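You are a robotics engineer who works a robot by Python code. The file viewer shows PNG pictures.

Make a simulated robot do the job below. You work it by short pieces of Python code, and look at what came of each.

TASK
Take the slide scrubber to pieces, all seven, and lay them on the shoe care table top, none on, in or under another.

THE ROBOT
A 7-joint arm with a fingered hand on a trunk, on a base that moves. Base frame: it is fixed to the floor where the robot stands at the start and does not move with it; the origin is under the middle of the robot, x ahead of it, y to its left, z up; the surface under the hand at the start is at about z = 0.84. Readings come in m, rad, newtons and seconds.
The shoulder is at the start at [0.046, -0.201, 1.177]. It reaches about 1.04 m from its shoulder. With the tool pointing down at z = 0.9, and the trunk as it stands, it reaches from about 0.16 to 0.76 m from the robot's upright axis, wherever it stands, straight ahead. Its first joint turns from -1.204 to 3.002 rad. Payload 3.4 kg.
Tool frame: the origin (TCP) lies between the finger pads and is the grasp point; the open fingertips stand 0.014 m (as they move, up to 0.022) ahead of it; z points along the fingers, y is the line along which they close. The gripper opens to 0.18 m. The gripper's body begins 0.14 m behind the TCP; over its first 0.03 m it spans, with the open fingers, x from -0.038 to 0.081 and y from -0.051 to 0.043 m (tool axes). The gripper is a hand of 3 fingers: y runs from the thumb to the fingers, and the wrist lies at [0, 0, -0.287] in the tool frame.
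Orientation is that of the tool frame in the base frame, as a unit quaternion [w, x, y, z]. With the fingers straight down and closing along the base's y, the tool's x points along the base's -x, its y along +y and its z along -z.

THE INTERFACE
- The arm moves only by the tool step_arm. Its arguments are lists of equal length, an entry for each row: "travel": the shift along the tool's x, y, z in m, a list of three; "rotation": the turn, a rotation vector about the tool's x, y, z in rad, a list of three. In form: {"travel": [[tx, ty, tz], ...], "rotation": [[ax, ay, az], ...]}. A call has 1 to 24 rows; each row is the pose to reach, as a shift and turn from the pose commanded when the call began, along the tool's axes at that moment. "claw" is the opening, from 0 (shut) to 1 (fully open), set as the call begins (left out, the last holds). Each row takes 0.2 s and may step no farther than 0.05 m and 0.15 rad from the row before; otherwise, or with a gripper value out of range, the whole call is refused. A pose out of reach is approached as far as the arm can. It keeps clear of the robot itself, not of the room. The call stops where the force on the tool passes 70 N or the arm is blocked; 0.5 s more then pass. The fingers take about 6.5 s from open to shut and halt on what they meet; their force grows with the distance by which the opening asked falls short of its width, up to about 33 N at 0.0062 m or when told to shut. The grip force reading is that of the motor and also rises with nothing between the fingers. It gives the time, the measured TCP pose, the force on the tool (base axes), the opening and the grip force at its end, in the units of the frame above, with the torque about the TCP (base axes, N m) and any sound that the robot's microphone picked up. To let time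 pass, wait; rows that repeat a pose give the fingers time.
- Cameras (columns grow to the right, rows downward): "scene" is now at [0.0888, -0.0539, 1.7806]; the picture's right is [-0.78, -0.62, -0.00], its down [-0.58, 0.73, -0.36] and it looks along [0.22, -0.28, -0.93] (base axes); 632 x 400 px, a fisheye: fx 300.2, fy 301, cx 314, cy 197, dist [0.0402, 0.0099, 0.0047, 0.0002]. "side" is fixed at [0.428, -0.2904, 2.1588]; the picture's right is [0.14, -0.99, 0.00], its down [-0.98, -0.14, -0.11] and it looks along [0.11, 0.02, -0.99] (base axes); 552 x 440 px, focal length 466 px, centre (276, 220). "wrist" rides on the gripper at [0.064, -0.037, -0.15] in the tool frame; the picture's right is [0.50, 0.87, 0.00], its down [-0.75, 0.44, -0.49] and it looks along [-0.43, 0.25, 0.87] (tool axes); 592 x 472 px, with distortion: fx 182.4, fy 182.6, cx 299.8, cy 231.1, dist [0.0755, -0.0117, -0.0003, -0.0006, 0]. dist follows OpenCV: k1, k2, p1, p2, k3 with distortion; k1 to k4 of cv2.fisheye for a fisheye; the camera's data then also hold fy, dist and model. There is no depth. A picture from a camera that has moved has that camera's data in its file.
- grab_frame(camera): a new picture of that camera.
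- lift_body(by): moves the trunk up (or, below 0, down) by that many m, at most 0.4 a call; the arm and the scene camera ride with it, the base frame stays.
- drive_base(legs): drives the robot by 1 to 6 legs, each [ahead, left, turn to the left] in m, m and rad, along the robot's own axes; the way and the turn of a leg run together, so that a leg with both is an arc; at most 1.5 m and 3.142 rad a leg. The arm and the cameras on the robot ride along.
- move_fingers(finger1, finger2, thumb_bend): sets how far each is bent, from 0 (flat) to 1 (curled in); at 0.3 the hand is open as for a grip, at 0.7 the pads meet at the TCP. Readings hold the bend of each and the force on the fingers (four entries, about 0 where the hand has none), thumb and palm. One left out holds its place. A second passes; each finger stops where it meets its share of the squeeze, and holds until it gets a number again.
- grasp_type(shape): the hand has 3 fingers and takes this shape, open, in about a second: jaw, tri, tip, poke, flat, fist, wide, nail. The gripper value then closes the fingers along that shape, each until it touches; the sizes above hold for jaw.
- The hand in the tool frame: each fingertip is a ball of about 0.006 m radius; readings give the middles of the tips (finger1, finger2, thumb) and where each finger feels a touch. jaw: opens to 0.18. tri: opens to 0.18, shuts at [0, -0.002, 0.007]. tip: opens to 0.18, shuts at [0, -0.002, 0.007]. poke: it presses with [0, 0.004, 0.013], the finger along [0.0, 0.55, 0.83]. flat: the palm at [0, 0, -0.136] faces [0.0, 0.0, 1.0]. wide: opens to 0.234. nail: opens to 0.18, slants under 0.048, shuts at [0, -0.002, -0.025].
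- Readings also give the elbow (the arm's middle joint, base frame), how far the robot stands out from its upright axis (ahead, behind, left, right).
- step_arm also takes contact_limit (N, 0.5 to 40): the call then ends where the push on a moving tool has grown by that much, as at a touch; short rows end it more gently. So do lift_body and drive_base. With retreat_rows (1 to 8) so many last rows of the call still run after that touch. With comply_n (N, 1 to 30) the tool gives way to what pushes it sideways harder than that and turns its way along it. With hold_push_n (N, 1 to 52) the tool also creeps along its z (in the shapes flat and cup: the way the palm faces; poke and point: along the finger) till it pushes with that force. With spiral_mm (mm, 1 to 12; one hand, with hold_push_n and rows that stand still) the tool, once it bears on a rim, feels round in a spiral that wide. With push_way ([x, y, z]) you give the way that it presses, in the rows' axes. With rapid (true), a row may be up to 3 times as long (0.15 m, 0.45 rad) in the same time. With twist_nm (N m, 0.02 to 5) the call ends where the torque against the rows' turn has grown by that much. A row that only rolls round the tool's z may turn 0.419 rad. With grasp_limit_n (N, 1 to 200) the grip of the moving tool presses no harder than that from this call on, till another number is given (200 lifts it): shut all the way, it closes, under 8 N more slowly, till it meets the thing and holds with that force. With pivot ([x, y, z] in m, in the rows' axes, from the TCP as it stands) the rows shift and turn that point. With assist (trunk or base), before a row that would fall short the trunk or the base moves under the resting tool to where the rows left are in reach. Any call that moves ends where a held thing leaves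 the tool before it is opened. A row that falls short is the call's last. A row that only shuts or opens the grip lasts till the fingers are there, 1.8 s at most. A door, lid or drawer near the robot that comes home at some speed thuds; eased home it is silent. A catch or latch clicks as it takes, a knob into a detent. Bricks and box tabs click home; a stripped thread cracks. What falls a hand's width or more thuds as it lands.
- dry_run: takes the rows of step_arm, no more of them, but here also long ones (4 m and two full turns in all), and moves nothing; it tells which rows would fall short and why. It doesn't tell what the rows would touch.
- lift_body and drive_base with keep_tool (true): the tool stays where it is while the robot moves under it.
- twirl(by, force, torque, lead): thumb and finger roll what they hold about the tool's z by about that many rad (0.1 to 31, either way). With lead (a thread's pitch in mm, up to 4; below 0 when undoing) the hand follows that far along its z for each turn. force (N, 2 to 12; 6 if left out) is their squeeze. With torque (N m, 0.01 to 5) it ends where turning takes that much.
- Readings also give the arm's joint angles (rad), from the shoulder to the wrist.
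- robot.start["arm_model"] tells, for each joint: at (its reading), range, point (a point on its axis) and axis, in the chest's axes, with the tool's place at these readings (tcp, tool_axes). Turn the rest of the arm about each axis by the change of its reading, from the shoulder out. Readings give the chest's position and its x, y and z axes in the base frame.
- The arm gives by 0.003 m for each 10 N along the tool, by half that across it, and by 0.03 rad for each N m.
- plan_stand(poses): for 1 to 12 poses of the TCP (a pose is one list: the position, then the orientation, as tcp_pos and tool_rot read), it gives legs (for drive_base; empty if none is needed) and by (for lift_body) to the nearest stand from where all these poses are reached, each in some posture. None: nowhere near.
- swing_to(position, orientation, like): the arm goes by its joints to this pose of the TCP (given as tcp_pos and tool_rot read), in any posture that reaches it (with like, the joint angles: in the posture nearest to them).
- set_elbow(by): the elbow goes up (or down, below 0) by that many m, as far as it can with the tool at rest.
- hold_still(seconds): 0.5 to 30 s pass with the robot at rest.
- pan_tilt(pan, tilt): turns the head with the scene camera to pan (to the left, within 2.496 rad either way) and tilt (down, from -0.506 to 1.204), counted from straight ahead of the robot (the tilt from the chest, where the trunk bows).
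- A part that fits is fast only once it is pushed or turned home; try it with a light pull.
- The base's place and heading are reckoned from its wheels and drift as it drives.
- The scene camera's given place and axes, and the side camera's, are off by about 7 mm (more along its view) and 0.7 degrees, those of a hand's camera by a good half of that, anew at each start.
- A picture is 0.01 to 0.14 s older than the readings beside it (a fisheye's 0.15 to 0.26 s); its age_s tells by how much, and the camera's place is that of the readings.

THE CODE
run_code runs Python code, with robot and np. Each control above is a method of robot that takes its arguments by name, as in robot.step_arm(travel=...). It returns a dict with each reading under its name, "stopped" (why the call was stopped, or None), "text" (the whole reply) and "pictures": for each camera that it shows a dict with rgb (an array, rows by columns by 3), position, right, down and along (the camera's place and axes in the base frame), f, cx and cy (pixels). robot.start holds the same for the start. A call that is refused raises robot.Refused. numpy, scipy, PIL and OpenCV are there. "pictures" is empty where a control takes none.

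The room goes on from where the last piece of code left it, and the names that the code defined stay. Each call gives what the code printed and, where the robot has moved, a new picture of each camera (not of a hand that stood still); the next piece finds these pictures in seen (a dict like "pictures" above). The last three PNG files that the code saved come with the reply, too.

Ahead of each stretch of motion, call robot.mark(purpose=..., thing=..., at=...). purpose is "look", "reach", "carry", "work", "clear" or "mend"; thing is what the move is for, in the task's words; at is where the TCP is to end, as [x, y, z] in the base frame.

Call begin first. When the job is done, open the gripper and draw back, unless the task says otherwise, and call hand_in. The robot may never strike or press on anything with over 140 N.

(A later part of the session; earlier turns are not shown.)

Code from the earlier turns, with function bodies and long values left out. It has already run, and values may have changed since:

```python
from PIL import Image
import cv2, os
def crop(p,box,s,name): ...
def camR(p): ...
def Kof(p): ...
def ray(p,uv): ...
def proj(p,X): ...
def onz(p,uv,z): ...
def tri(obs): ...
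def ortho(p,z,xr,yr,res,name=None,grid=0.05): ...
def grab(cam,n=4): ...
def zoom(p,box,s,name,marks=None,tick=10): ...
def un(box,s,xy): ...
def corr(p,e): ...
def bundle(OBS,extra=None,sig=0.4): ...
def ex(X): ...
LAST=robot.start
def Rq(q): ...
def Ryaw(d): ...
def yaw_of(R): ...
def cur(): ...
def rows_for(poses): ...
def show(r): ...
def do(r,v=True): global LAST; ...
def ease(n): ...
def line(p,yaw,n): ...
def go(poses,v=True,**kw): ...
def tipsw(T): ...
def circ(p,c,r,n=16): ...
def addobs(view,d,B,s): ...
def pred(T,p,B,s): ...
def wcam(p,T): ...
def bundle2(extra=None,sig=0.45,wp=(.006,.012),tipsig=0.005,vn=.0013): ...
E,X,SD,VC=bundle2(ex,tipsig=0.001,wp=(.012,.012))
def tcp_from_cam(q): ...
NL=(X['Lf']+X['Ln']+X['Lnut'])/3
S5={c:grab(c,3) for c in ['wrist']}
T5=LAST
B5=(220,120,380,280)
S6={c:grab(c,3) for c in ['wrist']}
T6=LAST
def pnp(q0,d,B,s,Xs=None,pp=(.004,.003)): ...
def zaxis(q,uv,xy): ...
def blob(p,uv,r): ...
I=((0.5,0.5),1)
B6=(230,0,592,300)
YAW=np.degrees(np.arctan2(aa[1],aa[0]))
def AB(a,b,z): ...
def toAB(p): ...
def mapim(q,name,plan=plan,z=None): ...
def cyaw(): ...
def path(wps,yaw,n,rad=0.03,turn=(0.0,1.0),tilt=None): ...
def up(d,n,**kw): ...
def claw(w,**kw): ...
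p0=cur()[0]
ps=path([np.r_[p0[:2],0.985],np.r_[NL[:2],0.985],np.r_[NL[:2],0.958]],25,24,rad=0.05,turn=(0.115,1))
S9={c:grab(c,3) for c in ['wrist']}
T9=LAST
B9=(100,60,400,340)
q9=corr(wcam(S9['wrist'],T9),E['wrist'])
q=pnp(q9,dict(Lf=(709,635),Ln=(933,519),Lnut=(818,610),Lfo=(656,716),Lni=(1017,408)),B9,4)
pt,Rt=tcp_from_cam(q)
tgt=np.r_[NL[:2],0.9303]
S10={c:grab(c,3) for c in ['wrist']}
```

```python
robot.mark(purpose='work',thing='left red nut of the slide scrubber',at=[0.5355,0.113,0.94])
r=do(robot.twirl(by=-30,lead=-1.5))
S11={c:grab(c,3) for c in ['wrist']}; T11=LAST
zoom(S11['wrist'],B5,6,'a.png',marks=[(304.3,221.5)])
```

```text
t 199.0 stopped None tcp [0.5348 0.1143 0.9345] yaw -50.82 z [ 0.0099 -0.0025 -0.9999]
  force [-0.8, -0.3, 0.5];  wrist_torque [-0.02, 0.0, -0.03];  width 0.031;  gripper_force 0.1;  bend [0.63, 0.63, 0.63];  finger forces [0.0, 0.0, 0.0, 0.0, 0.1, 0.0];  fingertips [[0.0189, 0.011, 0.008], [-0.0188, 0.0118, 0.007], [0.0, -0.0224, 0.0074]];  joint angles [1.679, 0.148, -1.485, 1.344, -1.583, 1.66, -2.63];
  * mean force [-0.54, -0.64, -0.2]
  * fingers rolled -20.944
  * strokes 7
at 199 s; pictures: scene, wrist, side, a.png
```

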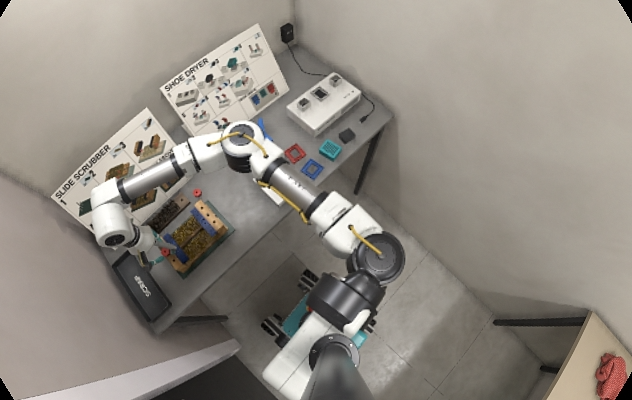

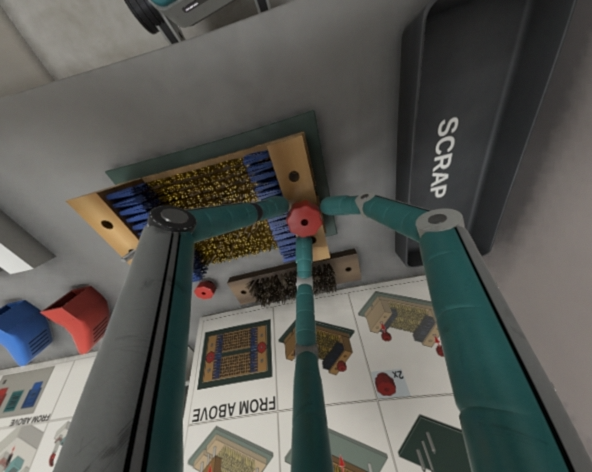

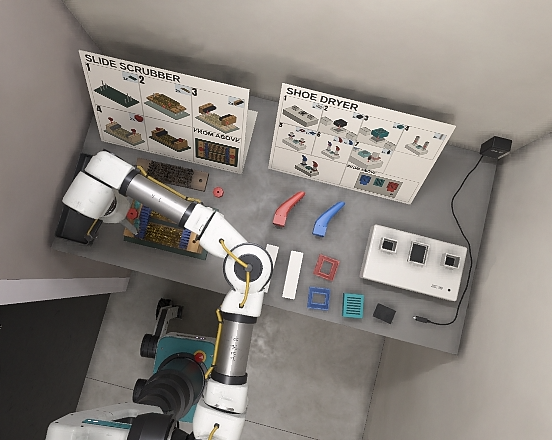

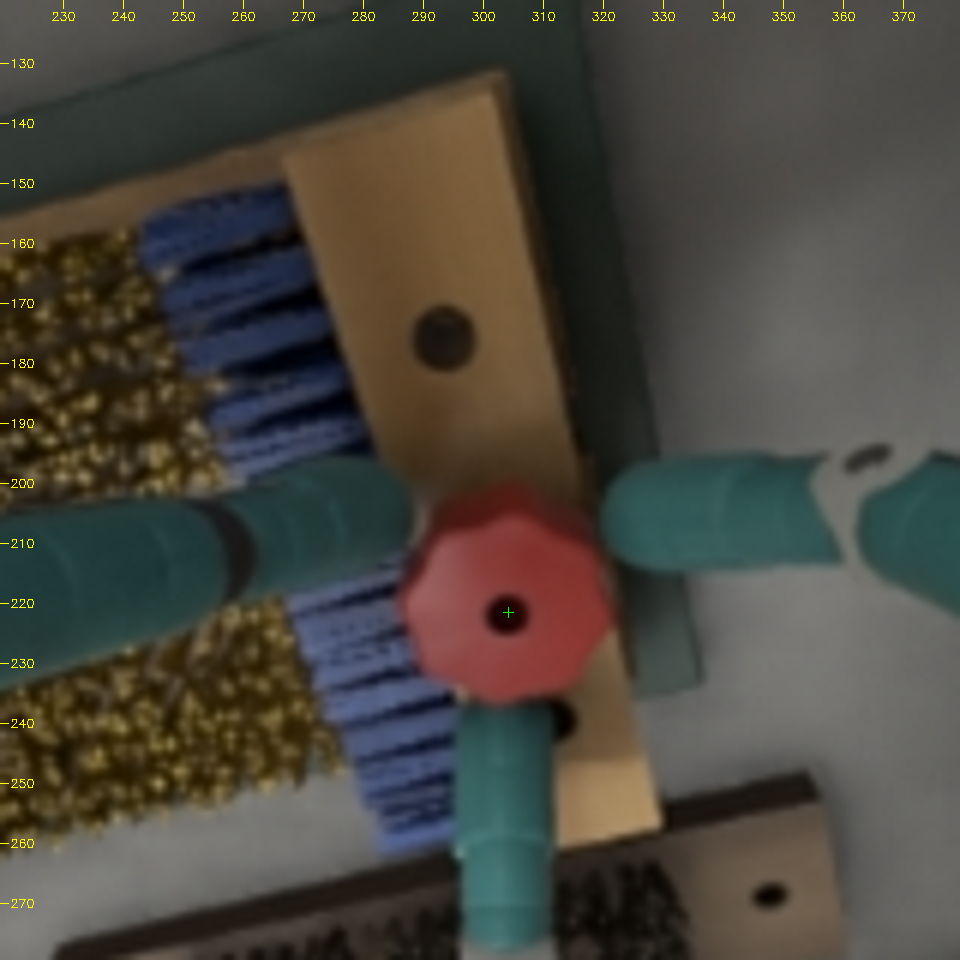

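```python
r=do(robot.twirl(by=-16,lead=-1.5))
S12={c:grab(c,3) for c in ['wrist']}; T12=LAST
zoom(S12['wrist'],B5,6,'a.png',marks=[(304.3,221.5)])
```

```text
t 224.9 stopped it has come off its thread and is still held tcp [0.5359 0.1143 0.9388] yaw -50.92 z [ 0.0125  0.0029 -0.9999]
  force [0.3, 0.8, -1.2];  wrist_torque [0.01, 0.02, 0.02];  width 0.0264;  gripper_force 9.2;  bend [0.65, 0.65, 0.64];  finger forces [8.2, 7.8, 0.0, 0.0, 9.2, 0.0];  fingertips [[0.0164, 0.0094, 0.0074], [-0.0155, 0.0103, 0.0066], [0.0005, -0.0179, 0.0062]];  joint angles [1.686, 0.15, -1.482, 1.344, -1.574, 1.662, -2.628];
  * touch [[0.0125, 0.0069, 0.0071], [-0.0125, 0.0061, 0.0065], [0.0002, -0.0139, 0.0062]]
  * fingers rolled -6.283
  * strokes 3
at 225 s; pictures: scene, wrist, side, a.png
```

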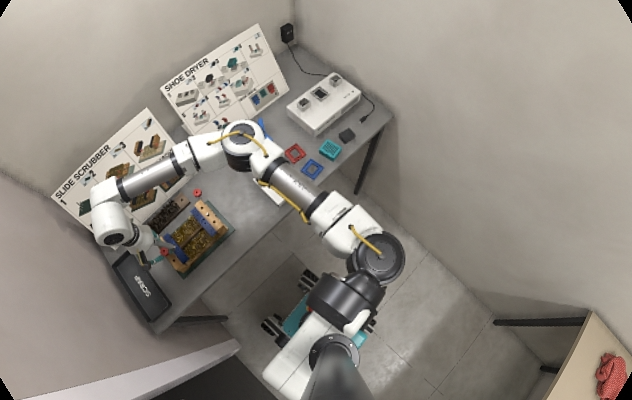

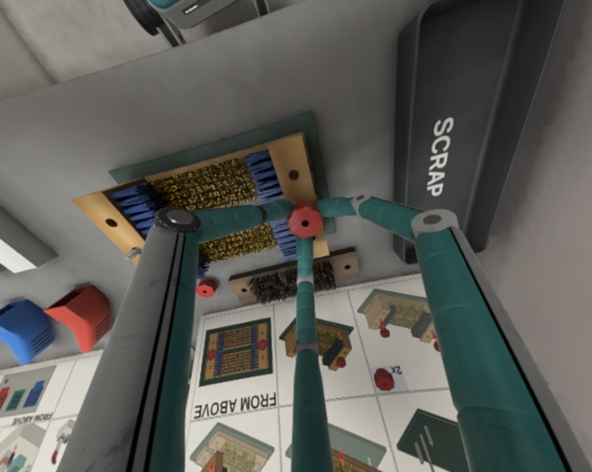

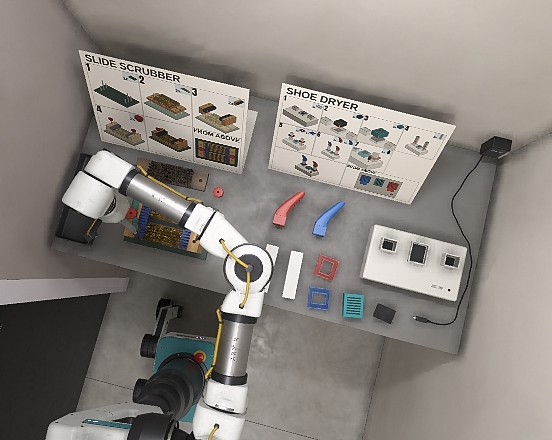

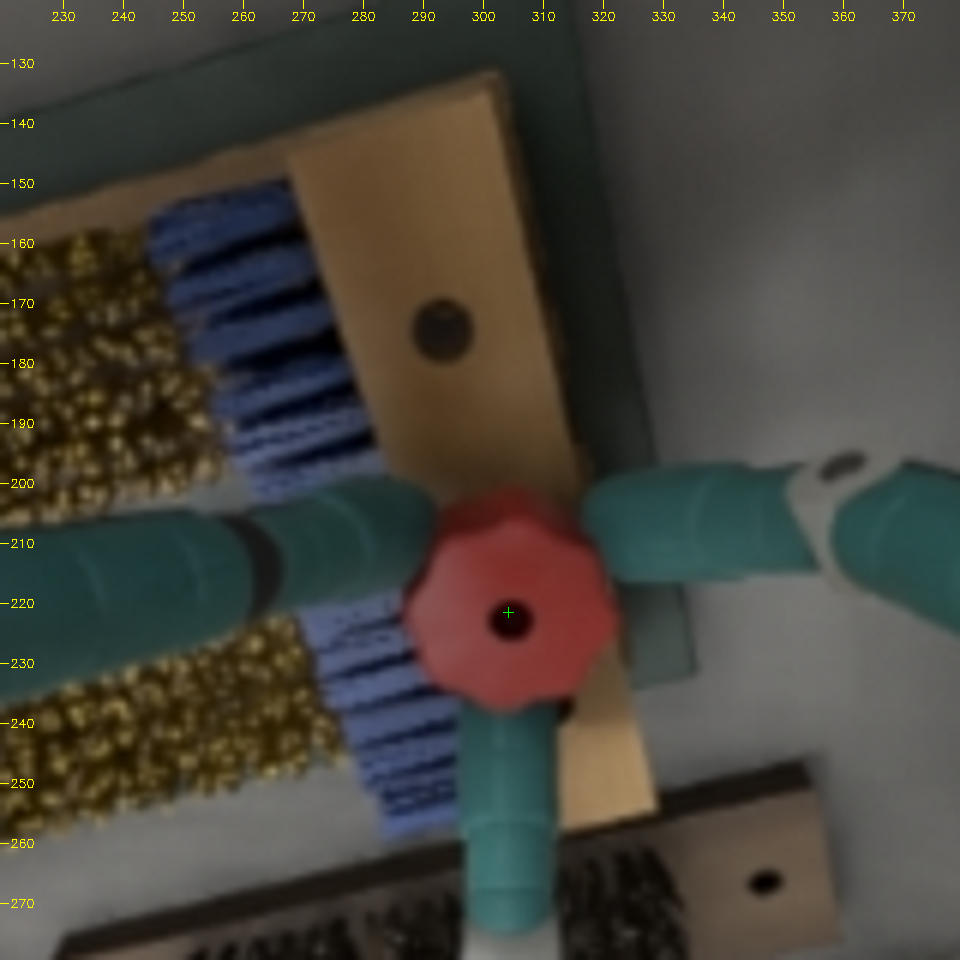

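```python
tg=AB(-0.112,0.155,0.8555)
robot.mark(purpose='carry',thing='left red nut of the slide scrubber',at=tg.round(4).tolist())
r=up(0.016,4,contact_limit=4,grasp_limit_n=12)
if r['stopped'] is None and r['width']>0.02:
    r=go(path([np.r_[cur()[0][:2],0.968],AB(-0.112,0.155,0.968),AB(-0.112,0.155,0.868)],218,17,rad=0.04,turn=(0,0.8)))
    S13={c:grab(c,2) for c in ['wrist']}; T13=LAST
    if r['stopped'] is None: r=up(-0.018,7,contact_limit=3)
```

```text
t 226.2 stopped None tcp [0.5363 0.1136 0.9564] yaw -50.92 z [ 0.0125  0.0029 -0.9999]
  force [-0.4, 0.6, -0.1];  wrist_torque [-0.03, 0.0, 0.01];  width 0.0263;  gripper_force 11.9;  bend [0.65, 0.65, 0.64];  finger forces [11.0, 9.8, 0.1, 0.0, 11.7, 0.0];  fingertips [[0.0164, 0.0094, 0.0074], [-0.0148, 0.0094, 0.0068], [-0.0003, -0.0164, 0.0059]];  joint angles [1.707, 0.147, -1.47, 1.339, -1.559, 1.682, -2.63];
  * touch [[0.0126, 0.0052, 0.0065], [-0.0123, 0.0071, 0.0068], [0.0007, -0.0138, 0.0056]]
  * joints allow a turn about the tool's z of [5.585, -0.349]
t 230.1 stopped None tcp [0.4302 0.1892 0.8683] yaw -141.83 z [ 0.0012  0.0025 -1.    ]
  force [-0.4, 0.2, -0.1];  wrist_torque [0.03, 0.01, 0.03];  width 0.0258;  gripper_force 12.0;  bend [0.65, 0.65, 0.64];  finger forces [10.0, 10.4, 0.0, 0.0, 11.9, 0.0];  fingertips [[0.0154, 0.0089, 0.0069], [-0.0157, 0.0092, 0.0073], [-0.0003, -0.0164, 0.0059]];  joint angles [1.606, -0.005, -1.573, 1.478, -1.621, 1.564, -0.754];
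  * touch [[0.0128, 0.0059, 0.0069], [-0.0137, 0.0068, 0.0064], [-0.0001, -0.0134, 0.0068]]
  * joints allow a turn about the tool's z of [3.84, -2.094]
t 232.0 stopped stopped in row 7: the force on the tool changed by as much as was asked; the commanded pose now lies on the row's line, as far along as the tool got tcp [0.4307 0.1897 0.8563] yaw -141.83 z [ 0.0012  0.0025 -1.    ]
  force [-0.2, 0.1, 0.4];  wrist_torque [0.01, -0.03, -0.03];  width 0.0261;  gripper_force 12.0;  bend [0.65, 0.65, 0.64];  finger forces [10.9, 10.4, 0.0, 0.0, 12.7, 0.0];  fingertips [[0.0154, 0.0089, 0.0069], [-0.0157, 0.0092, 0.0073], [-0.0009, -0.018, 0.0059]];  joint angles [1.59, -0.007, -1.587, 1.473, -1.637, 1.548, -0.757];
  * touch [[0.013, 0.0062, 0.0073], [-0.0128, 0.0071, 0.0065], [0.0008, -0.0138, 0.0056]]
  * joints allow a turn about the tool's z of [3.84, -2.094]
  * stopped in row 7 the force on the tool changed by as much as was asked; the commanded pose now lies on the row's line, as far along as the tool got
at 232 s; pictures: scene, wrist, side
```

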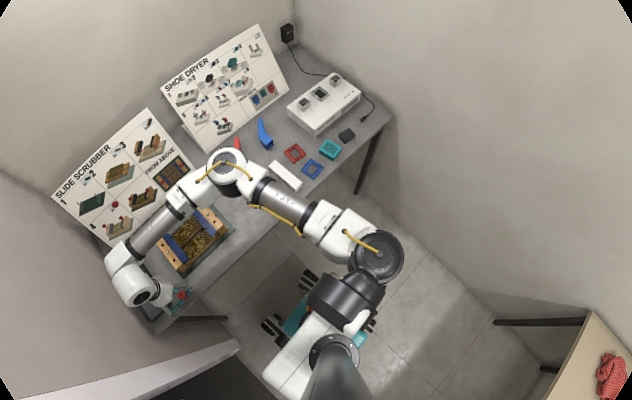

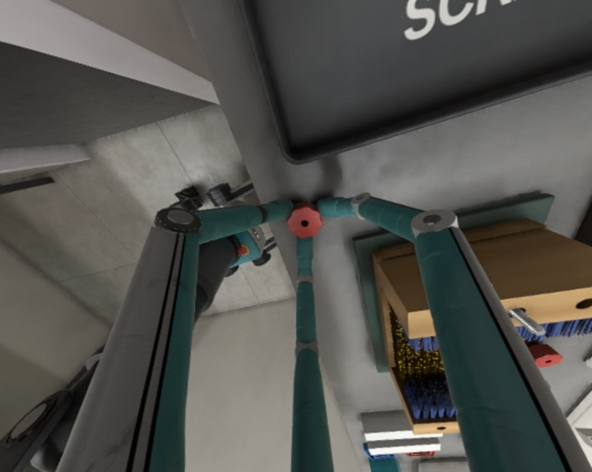

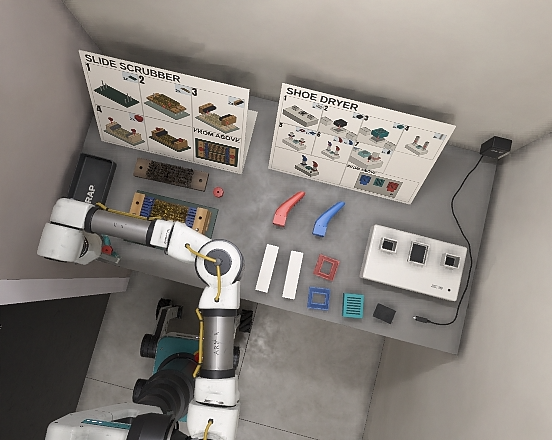

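```python
S14={c:grab(c,3) for c in ['wrist']}; T14=LAST
def wq(S,T): return corr(wcam(S['wrist'],T),E['wrist'])
def boxlines(a0,a1,b0,b1,z0,z1):
    c=[(a0,b0),(a0,b1),(a1,b1),(a1,b0)];L=[]
    for i in range(4):
        p,n=c[i],c[(i+1)%4]; L+=[((*p,z0),(*n,z0)),((*p,z1),(*n,z1)),((*p,z0),(*p,z1))]
    return L
def overlay(q,boxes,box,s,name,gain=1.3):
    im=Image.fromarray(np.clip(q['rgb']*float(gain),0,255).astype(np.uint8)).crop(box); im=np.array(im.resize((int(im.width*s),int(im.height*s)),Image.BICUBIC))
    cols=[(0,255,0),(255,0,255),(0,255,255),(255,128,0),(255,255,255),(255,0,0)]
    for j,bx in enumerate(boxes):
        for p,n in boxlines(*bx):
            pts=np.array([AB(*(np.array(p)*(1-t)+np.array(n)*t)) for t in np.linspace(0,1,15)])
            c=(pts-q['position'])@camR(q); ok=np.hypot(c[:,0],c[:,1])<2.2*c[:,2]
            if ok.sum()<2: continue
            u=(proj(q,pts[ok])+0.5-box[:2])*s; cv2.polylines(im,[u.astype(np.int32)],False,cols[j%6],1)
    Image.fromarray(im).save(name)
q5=pnp(wq(S5,T5),dict(Rf=(290,175.8),Rn=(313.5,239.5)),*I)
q6=pnp(wq(S6,T6),dict(Rn=(243,716),Rf=(338,967),Ln=(1304,303),Lf=(1198,713),Lnut=(1388,537),pNR=(86,543),pNL=(1175,44),Lni=(1240,120),Lfi=(1086,857),Lfo=(1253,811),Rno=(126,606)),B6,4)
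print('bristle far tip',toAB(tri([(q5,un(B5,6,(115,245))),(q6,un(B5,6,(805,762)))])[0]))
print('bristle near tip',toAB(tri([(q5,un(B5,6,(408,868))),(q6,un(B5,6,(640,55)))])[0]))
PL=(-.075,.075,-.12,.12,.838,.844); BL=(-.06,.06,.074,.102,.856,.911); BrL=(-.055,.055,.049,.074,.877,.905); BIN=(-.108,.145,.206,.31,.838,.87)
FN=(-.06,-.006,-.104,.104,.844,.856); FF=(.006,.06,-.104,.104,.844,.856)
overlay(q6,[BL,BrL,FN,FF],B6,4,'a.png')
overlay(wq(S14,T14),[BL,PL,BIN,FN],(200,0,592,400),3,'b.png')
overlay(wq(S12,T12),[BL,PL,BIN,BrL],(200,0,592,320),3,'c.png')
```

```text
pnp [ 0.0005 -0.0001 -0.0005 -0.0002 -0.0006  0.0012] 0.4092345436722228
pnp [-0.0002 -0.0047 -0.0001 -0.0077 -0.0086  0.0067] 1.3440979949970056
bristle far tip [ 0.0573 -0.0512  0.905 ]
bristle near tip [-0.0569 -0.0503  0.9067]
at 232 s; pictures: a.png, b.png, c.png
```

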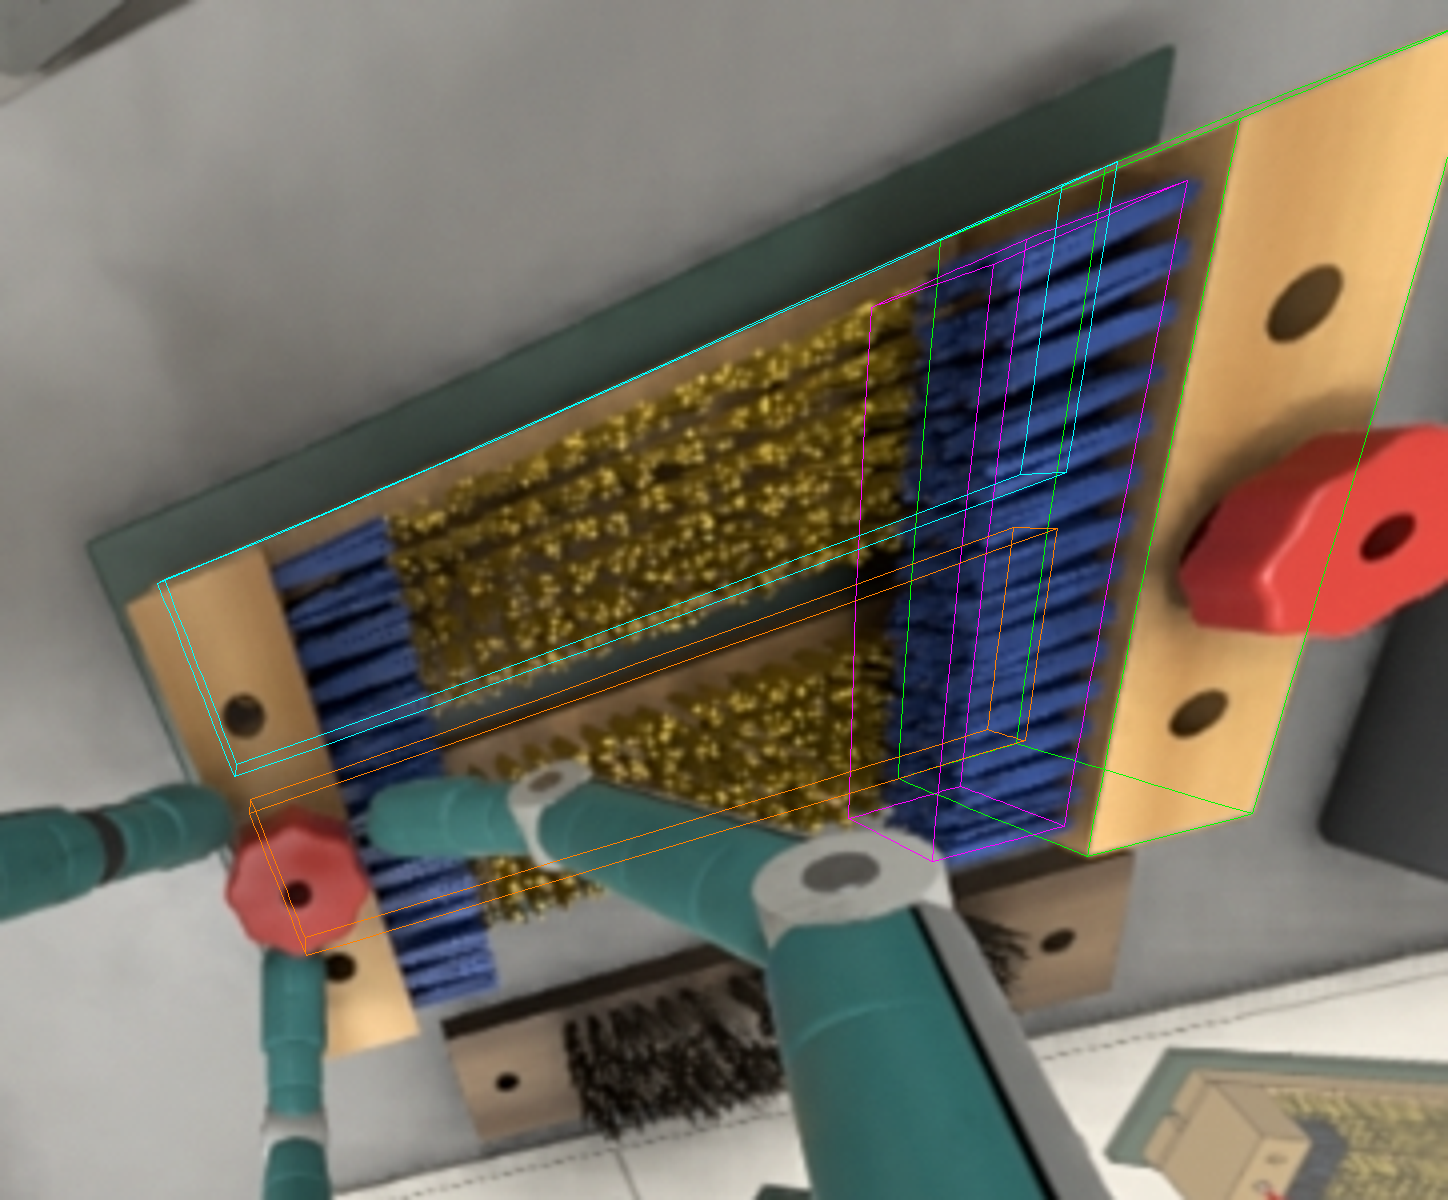

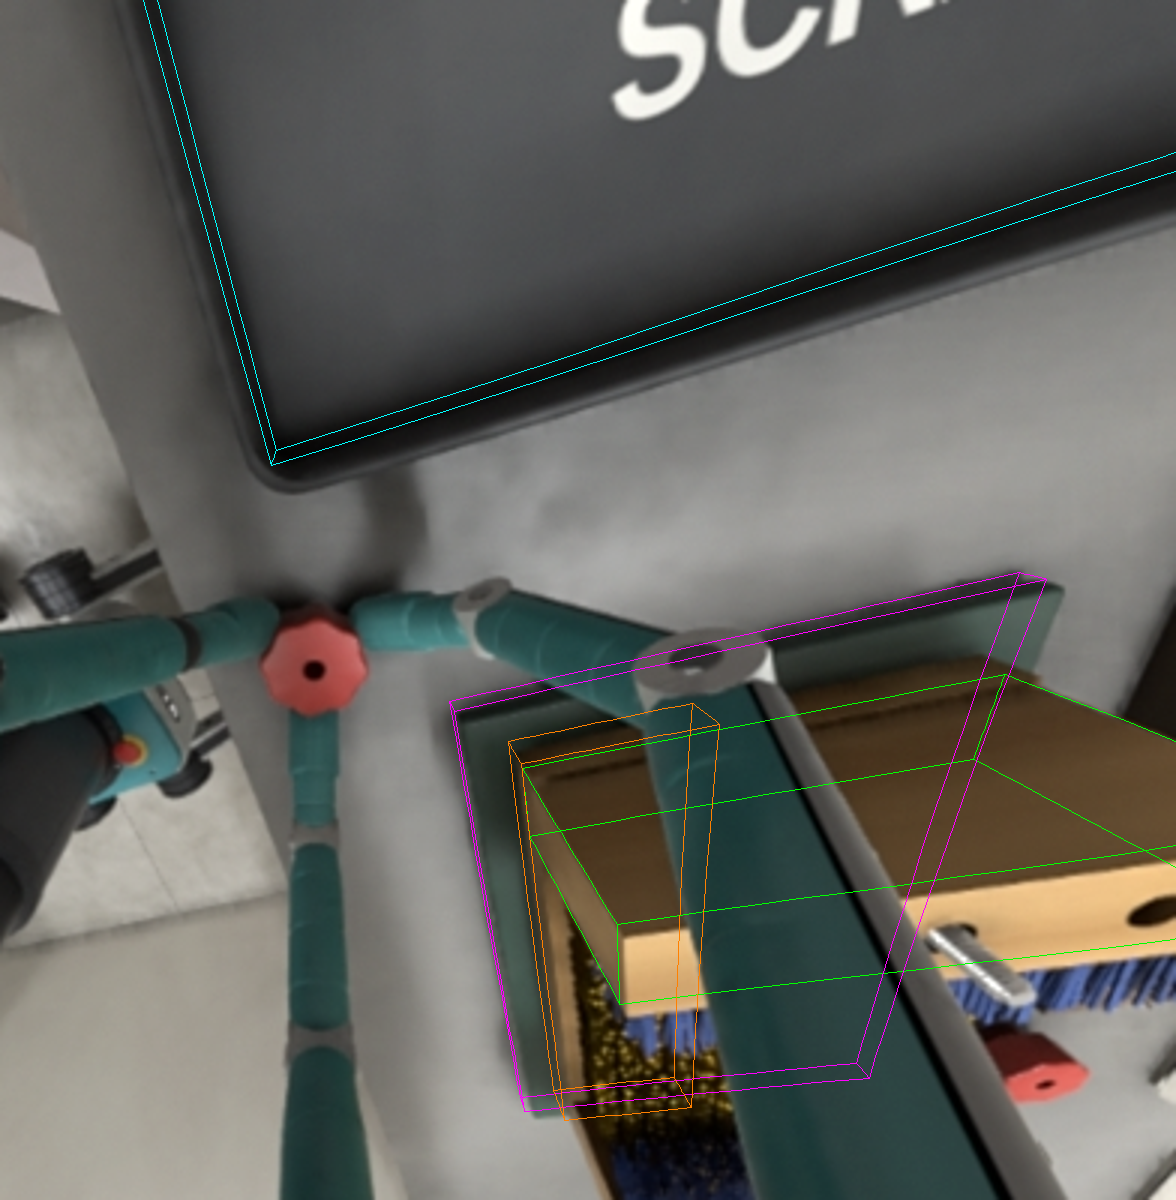

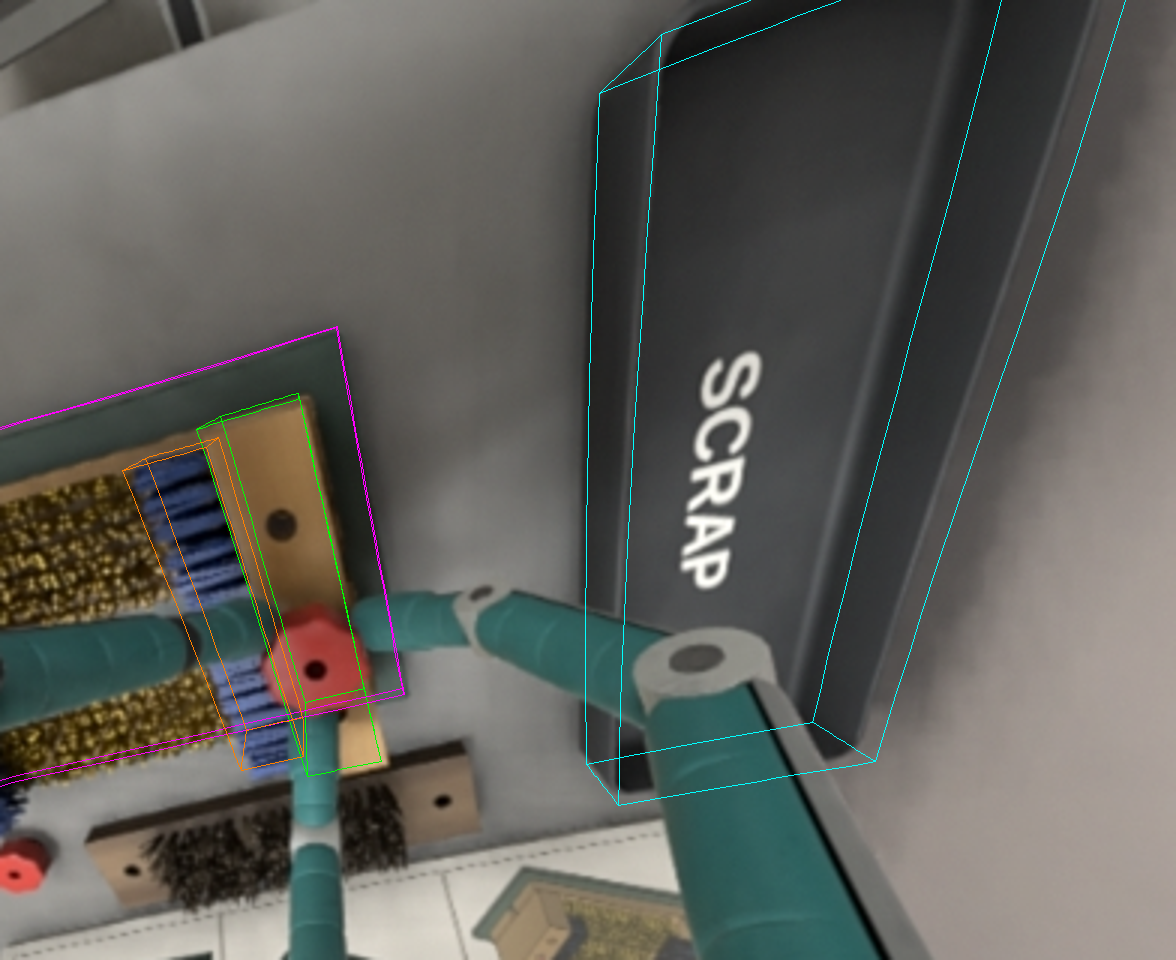

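```python
robot.mark(purpose='clear',thing='left red nut of the slide scrubber',at=[0.431,0.19,0.90])
r=claw(0.040)
tg=AB(0,0.066,0.905)
robot.mark(purpose='reach',thing='left side brush of the slide scrubber',at=tg.round(4).tolist())
p0=cur()[0]
r=go(path([np.r_[p0[:2],0.972],AB(0,0.066,0.972),AB(0,0.066,0.937)],180+YAW,17,rad=0.04,turn=(0.25,0.9)),claw=0.098/0.18)
S15={c:grab(c,3) for c in ['wrist']}; T15=LAST
B15=(180,100,460,340)
BrL=(-.056,.056,.051,.074,.885,.906); BL=(-.06,.06,.074,.102,.858,.911)
zoom(S15['wrist'],B15,4,'a.png',marks=proj(wq(S15,T15),[X[k] for k in X]),tick=20)
```

```text
t 233.2 stopped None tcp [0.4296 0.1913 0.856 ] yaw -141.83 z [ 0.0012  0.0025 -1.    ]
  force [-0.1, -0.6, -0.1];  wrist_torque [-0.01, 0.01, 0.01];  width 0.0406;  gripper_force 0.1;  bend [0.61, 0.61, 0.61];  finger forces [0.0, 0.0, 0.0, 0.0, 0.0, 0.0];  fingertips [[0.0213, 0.0132, 0.0065], [-0.0223, 0.0129, 0.0062], [0.0002, -0.0254, 0.0072]];  joint angles [1.59, -0.007, -1.587, 1.475, -1.635, 1.548, -0.754];
  * mean force [0.0, 0.14, 0.43]
  * joints allow a turn about the tool's z of [3.84, -2.094]
t 237.1 stopped None tcp [0.5323 0.0894 0.9376] yaw 173.93 z [-0.0021 -0.0019 -1.    ]
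  force [0.9, -0.2, 0.3];  wrist_torque [-0.01, 0.02, 0.04];  width 0.0965;  gripper_force 0.1;  bend [0.48, 0.48, 0.48];  finger forces [0.0, 0.1, 0.0, 0.1, 0.1, 0.0];  fingertips [[0.0482, 0.027, 0.0074], [-0.0491, 0.0283, 0.0075], [-0.0002, -0.0549, 0.0069]];  joint angles [1.695, 0.206, -1.504, 1.393, -1.548, 1.653, -0.276];
  * joints allow a turn about the tool's z of [3.316, -2.618]
at 237 s; pictures: scene, wrist, side, a.png
```

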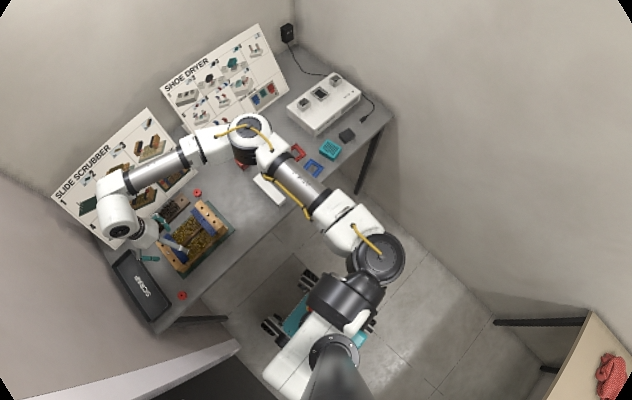

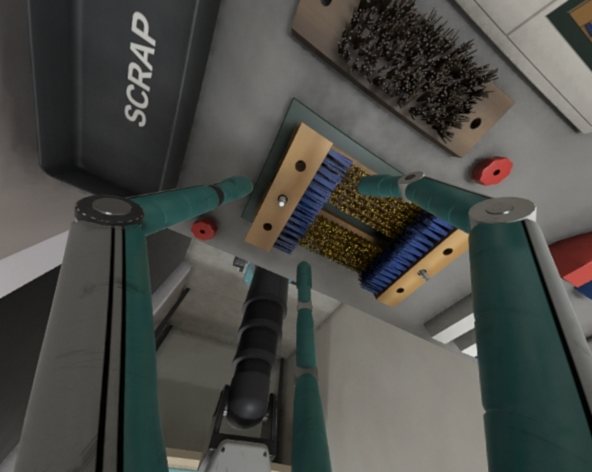

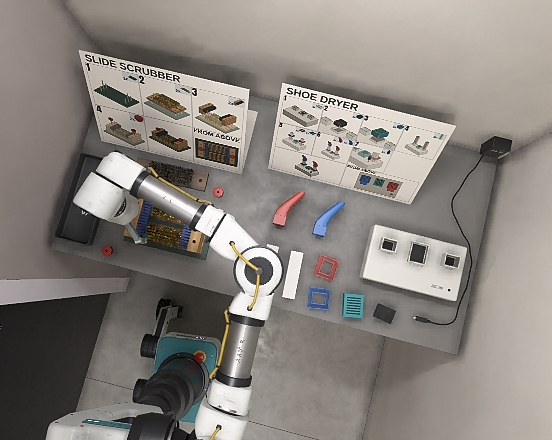

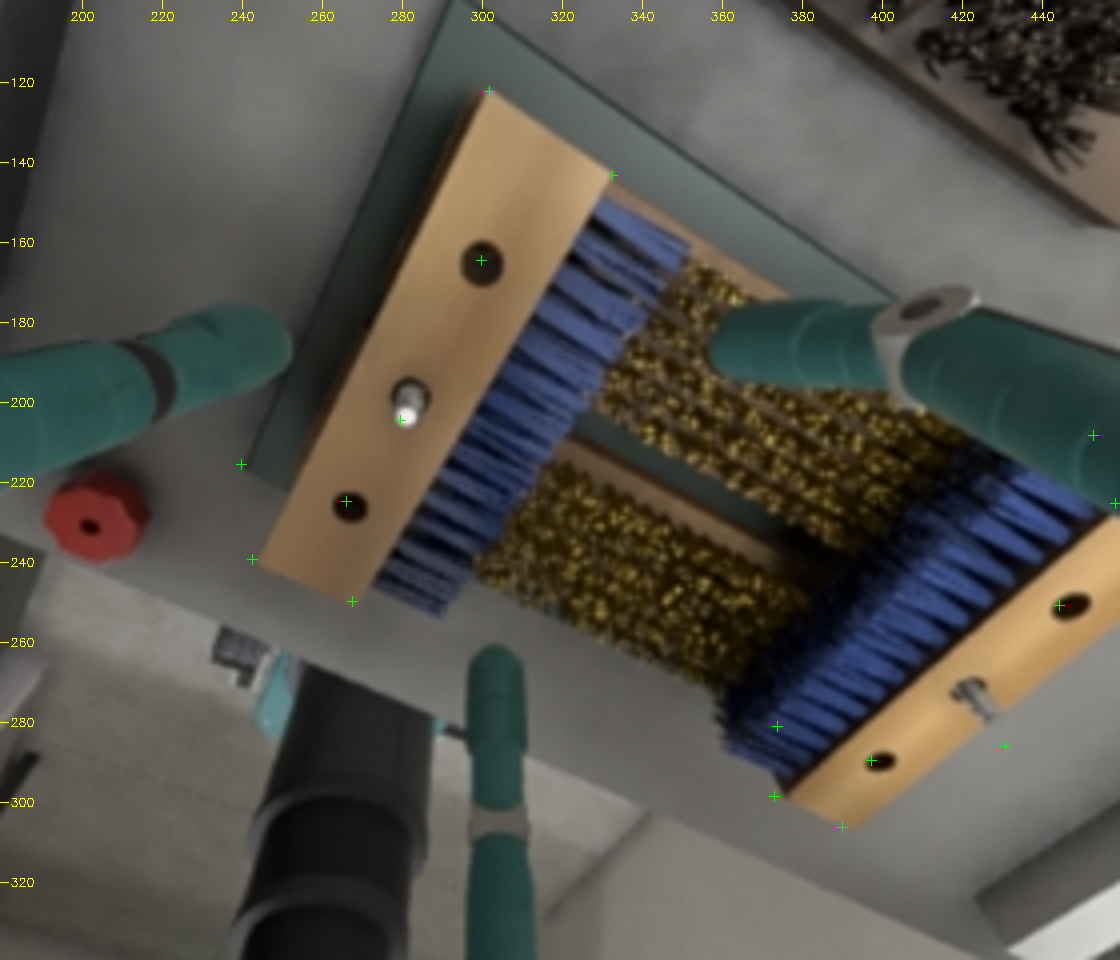

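```python
q=pnp(wq(S15,T15),dict(Lf=(482,263),Ln=(350,507),Lfo=(487,88),Lfi=(612,175),Lno=(256,565),Lni=(356,606),Rf=(1071,606),Rn=(880,761)),B15,4)
pt,Rt=tcp_from_cam(q); print(toAB(pt),toAB(cur()[0]),yaw_of(Rt))
r=go(path([AB(0,0.066,0.904)+cur()[0]-pt],180+YAW,6),claw=0.09/0.18,contact_limit=4)
if r['stopped'] is None: r=claw(0.064,grasp_limit_n=10)
S16={c:grab(c,3) for c in ['wrist']}; T16=LAST
zoom(S16['wrist'],B15,4,'a.png',marks=proj(wq(S16,T16),[X[k] for k in X]),tick=20)
```

```text
pnp [ 0.0002 -0.0009  0.0015 -0.0006 -0.005   0.0074] 1.0266430553598611
[0.0004 0.0656 0.9364] [-0.0002  0.0651  0.9376] 173.40233247488356
t 238.9 stopped None tcp [0.5323 0.0904 0.9039] yaw 173.35 z [-0.004   0.0002 -1.    ]
  force [-0.2, -0.2, 0.1];  wrist_torque [0.02, 0.0, 0.0];  width 0.0895;  gripper_force 0.1;  bend [0.5, 0.5, 0.5];  finger forces [0.0, 0.0, 0.1, 0.1, 0.0, 0.0];  fingertips [[0.044, 0.0249, 0.0068], [-0.0437, 0.0265, 0.0069], [-0.0001, -0.0513, 0.0076]];  joint angles [1.651, 0.211, -1.531, 1.398, -1.583, 1.609, -0.269];
  * joints allow a turn about the tool's z of [3.142, -2.618]
t 240.4 stopped None tcp [0.5323 0.0908 0.9043] yaw 173.35 z [-0.002   0.0001 -1.    ]
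  force [0.9, -0.6, 0.2];  wrist_torque [0.01, -0.02, -0.03];  width 0.0636;  gripper_force 1.3;  bend [0.57, 0.57, 0.55];  finger forces [2.0, 2.1, 0.0, 0.0, 4.1, 0.1];  fingertips [[0.0301, 0.0196, 0.0073], [-0.0289, 0.0201, 0.0058], [0.0005, -0.0416, 0.0063]];  joint angles [1.651, 0.209, -1.531, 1.398, -1.583, 1.609, -0.269];
  * mean force [0.22, 0.03, 0.07]
  * touch [[0.0304, 0.0137, 0.0069], [-0.03, 0.0144, 0.0064], [-0.0001, -0.0367, 0.007]]
  * joints allow a turn about the tool's z of [3.142, -2.618]
at 240 s; pictures: scene, wrist, side, a.png
```

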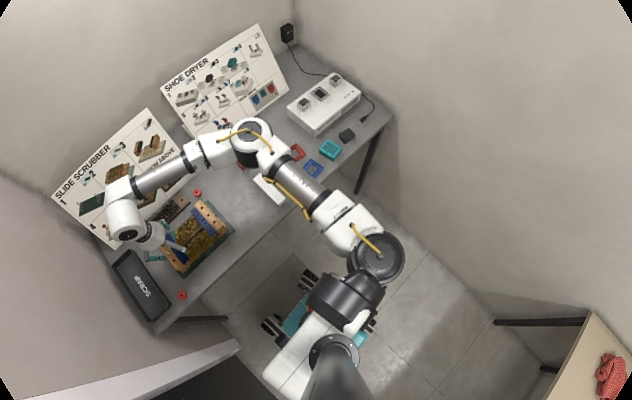

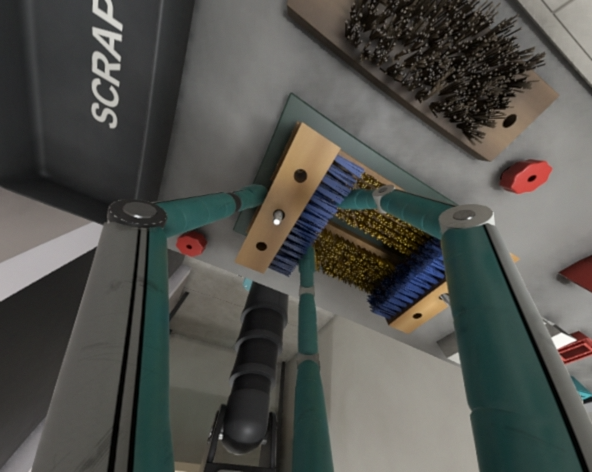

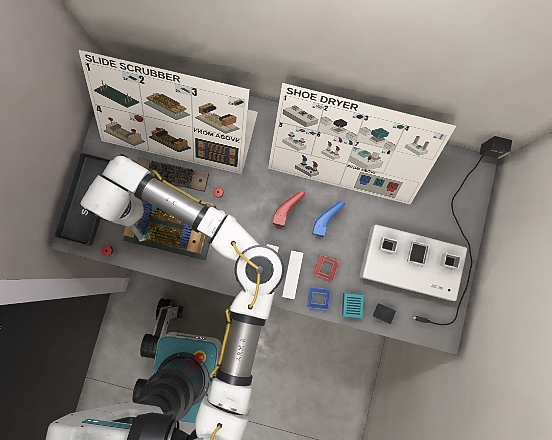

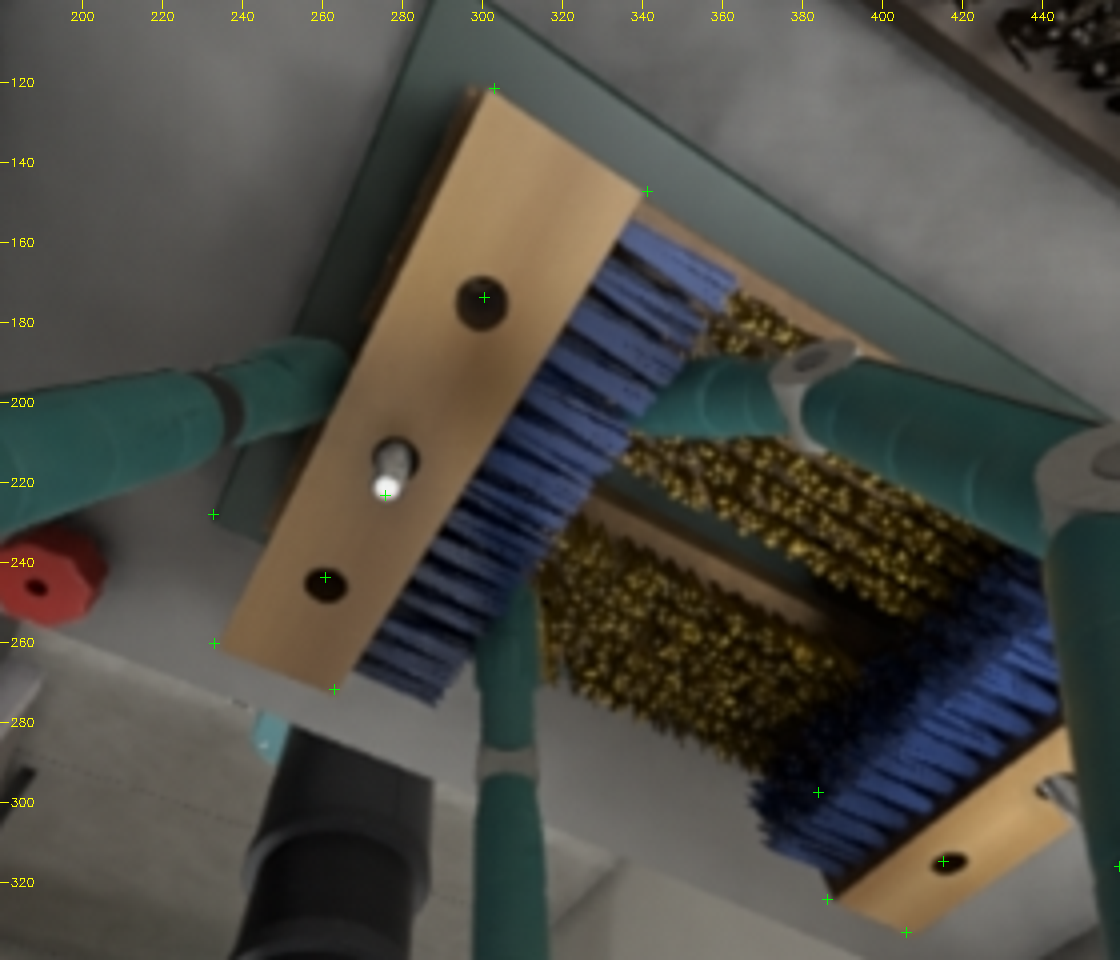

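```python
r=claw(0.055,grasp_limit_n=12)
robot.mark(purpose='carry',thing='left side brush of the slide scrubber',at=AB(0.005,0.1465,0.884).round(4).tolist())
if r['finger forces'][4]>4:
    r=go(path([cur()[0]+[0,0,0.03]],cyaw(),6),contact_limit=7)
S17={c:grab(c,3) for c in ['wrist']}; T17=LAST
zoom(S17['wrist'],B15,4,'a.png',tick=20)
```

```text
t 241.4 stopped None tcp [0.532  0.0906 0.904 ] yaw 173.35 z [-0.0019  0.0021 -1.    ]
  force [0.3, -0.4, -1.3];  wrist_torque [-0.03, -0.03, -0.03];  width 0.0604;  gripper_force 11.8;  bend [0.6, 0.6, 0.55];  finger forces [8.3, 8.0, 0.0, 0.0, 15.9, 0.0];  fingertips [[0.0234, 0.0176, 0.0061], [-0.0246, 0.0164, 0.0056], [0.0005, -0.0416, 0.0063]];  joint angles [1.651, 0.211, -1.531, 1.4, -1.583, 1.609, -0.267];
  * mean force [0.22, -0.19, 0.24]
  * touch [[0.0237, 0.0139, 0.0063], [-0.025, 0.0144, 0.0058], [-0.0001, -0.0366, 0.0069]]
  * joints allow a turn about the tool's z of [3.142, -2.618]
t 243.2 stopped None tcp [0.5329 0.0893 0.9342] yaw 173.35 z [-0.002   0.0001 -1.    ]
  force [0.0, -0.4, -1.4];  wrist_torque [-0.02, 0.0, 0.04];  width 0.0582;  gripper_force 12.0;  bend [0.62, 0.62, 0.54];  finger forces [8.1, 8.8, 0.0, 0.1, 16.9, 0.0];  fingertips [[0.0201, 0.0181, 0.0049], [-0.0202, 0.017, 0.0044], [0.0005, -0.0416, 0.0063]];  joint angles [1.689, 0.208, -1.506, 1.396, -1.552, 1.649, -0.267];
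  * touch [[0.0207, 0.0133, 0.0046], [-0.02, 0.0133, 0.0055], [-0.0006, -0.0386, 0.0076]]
  * joints allow a turn about the tool's z of [3.316, -2.618]
at 243 s; pictures: scene, wrist, side, a.png
```

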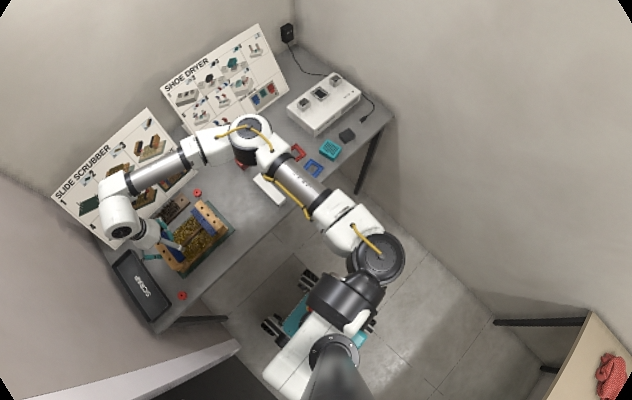

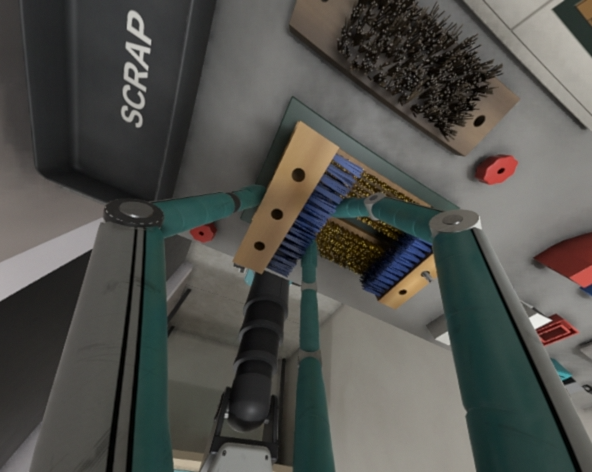

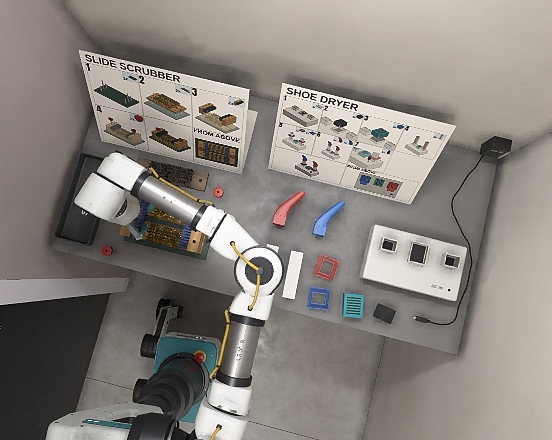

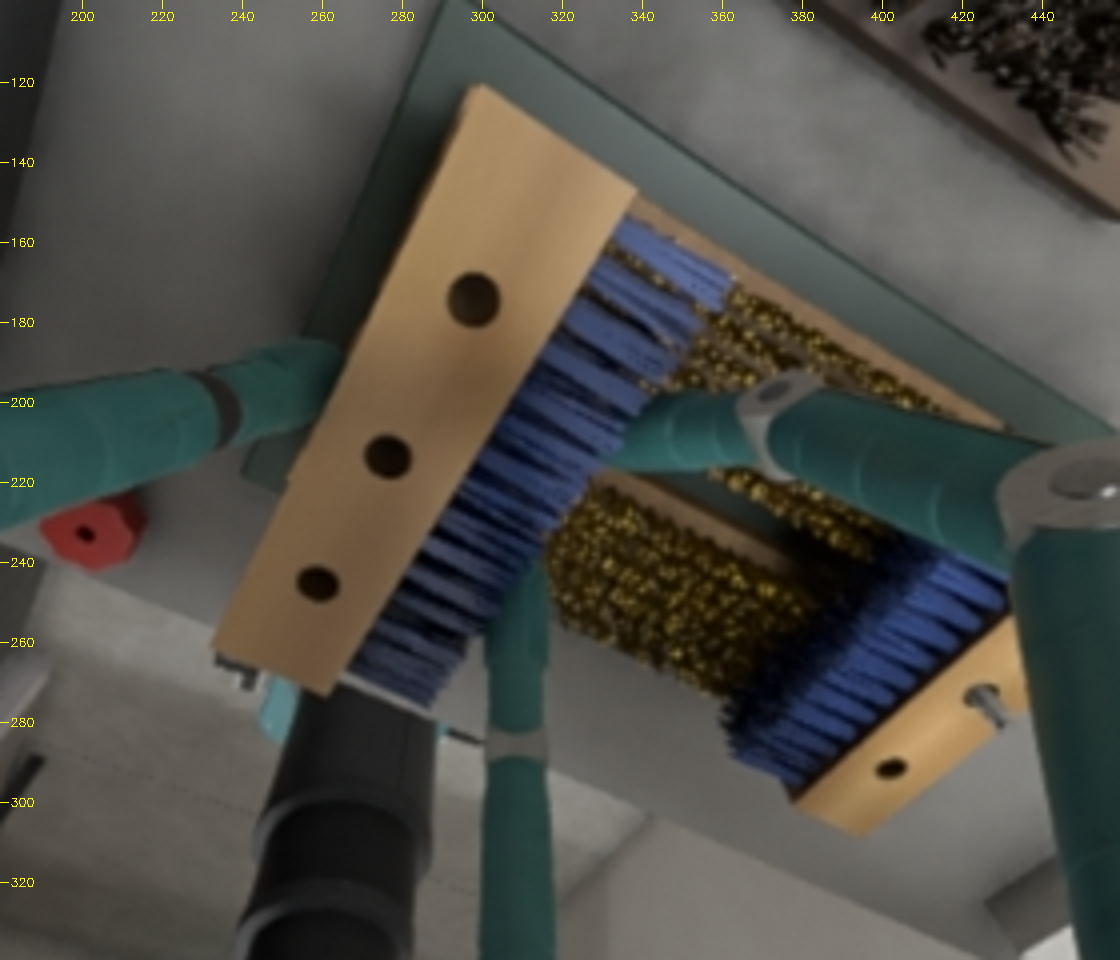

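```python
r=up(0.047,8,contact_limit=6)
if r['stopped'] is None and r['finger forces'][4]>3:
    p0=cur()[0]
    r=go(path([np.r_[p0[:2],0.997],AB(0.005,0.1455,0.997),AB(0.005,0.1455,0.925)],180+YAW,10,rad=0.03))
S18={c:grab(c,3) for c in ['wrist']}; T18=LAST
BIN=(-.112,.14,.2,.305,.838,.872)
pa=toAB(tcp_from_cam(wq(S18,T18))[0]); d=pa-[0,0.066,0.904]; print(pa)
sh=lambda B,d:(B[0]+d[0],B[1]+d[0],B[2]+d[1],B[3]+d[1],B[4]+d[2],B[5]+d[2])
overlay(wq(S18,T18),[sh(BL,d),PL,BIN,sh(BrL,d)],(120,40,520,360),3,'a.png')
```

```text
t 245.6 stopped None tcp [0.5324 0.0902 0.981 ] yaw 173.35 z [-0.002   0.0001 -1.    ]
  force [0.1, -1.0, -1.3];  wrist_torque [0.02, -0.03, -0.01];  width 0.0593;  gripper_force 11.9;  bend [0.62, 0.62, 0.54];  finger forces [8.4, 9.1, 0.0, 0.0, 17.6, 0.0];  fingertips [[0.0203, 0.0156, 0.0052], [-0.0196, 0.0168, 0.0051], [0.0007, -0.0419, 0.0059]];  joint angles [1.751, 0.199, -1.468, 1.372, -1.504, 1.709, -0.274];
  * touch [[0.0201, 0.012, 0.0046], [-0.0199, 0.0124, 0.0047], [-0.0002, -0.0386, 0.0075]]
  * joints allow a turn about the tool's z of [3.316, -2.618]
t 248.0 stopped None tcp [0.5455 0.1676 0.9247] yaw 173.35 z [ 0.0099 -0.0026 -0.9999]
  force [0.0, -0.1, -2.5];  wrist_torque [-0.03, -0.01, 0.0];  width 0.0593;  gripper_force 11.9;  bend [0.62, 0.62, 0.54];  finger forces [8.4, 8.9, 0.1, 0.0, 17.4, 0.0];  fingertips [[0.0203, 0.0156, 0.0052], [-0.0196, 0.0168, 0.0051], [0.0007, -0.0419, 0.0059]];  joint angles [1.689, 0.0, -1.525, 1.159, -1.567, 1.625, -0.297];
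  * touch [[0.0201, 0.0118, 0.0055], [-0.0201, 0.0131, 0.0054], [-0.0005, -0.0388, 0.0065]]
  * joints allow a turn about the tool's z of [3.316, -2.618]
[0.0051 0.1448 0.9253]
at 248 s; pictures: scene, wrist, side, a.png
```

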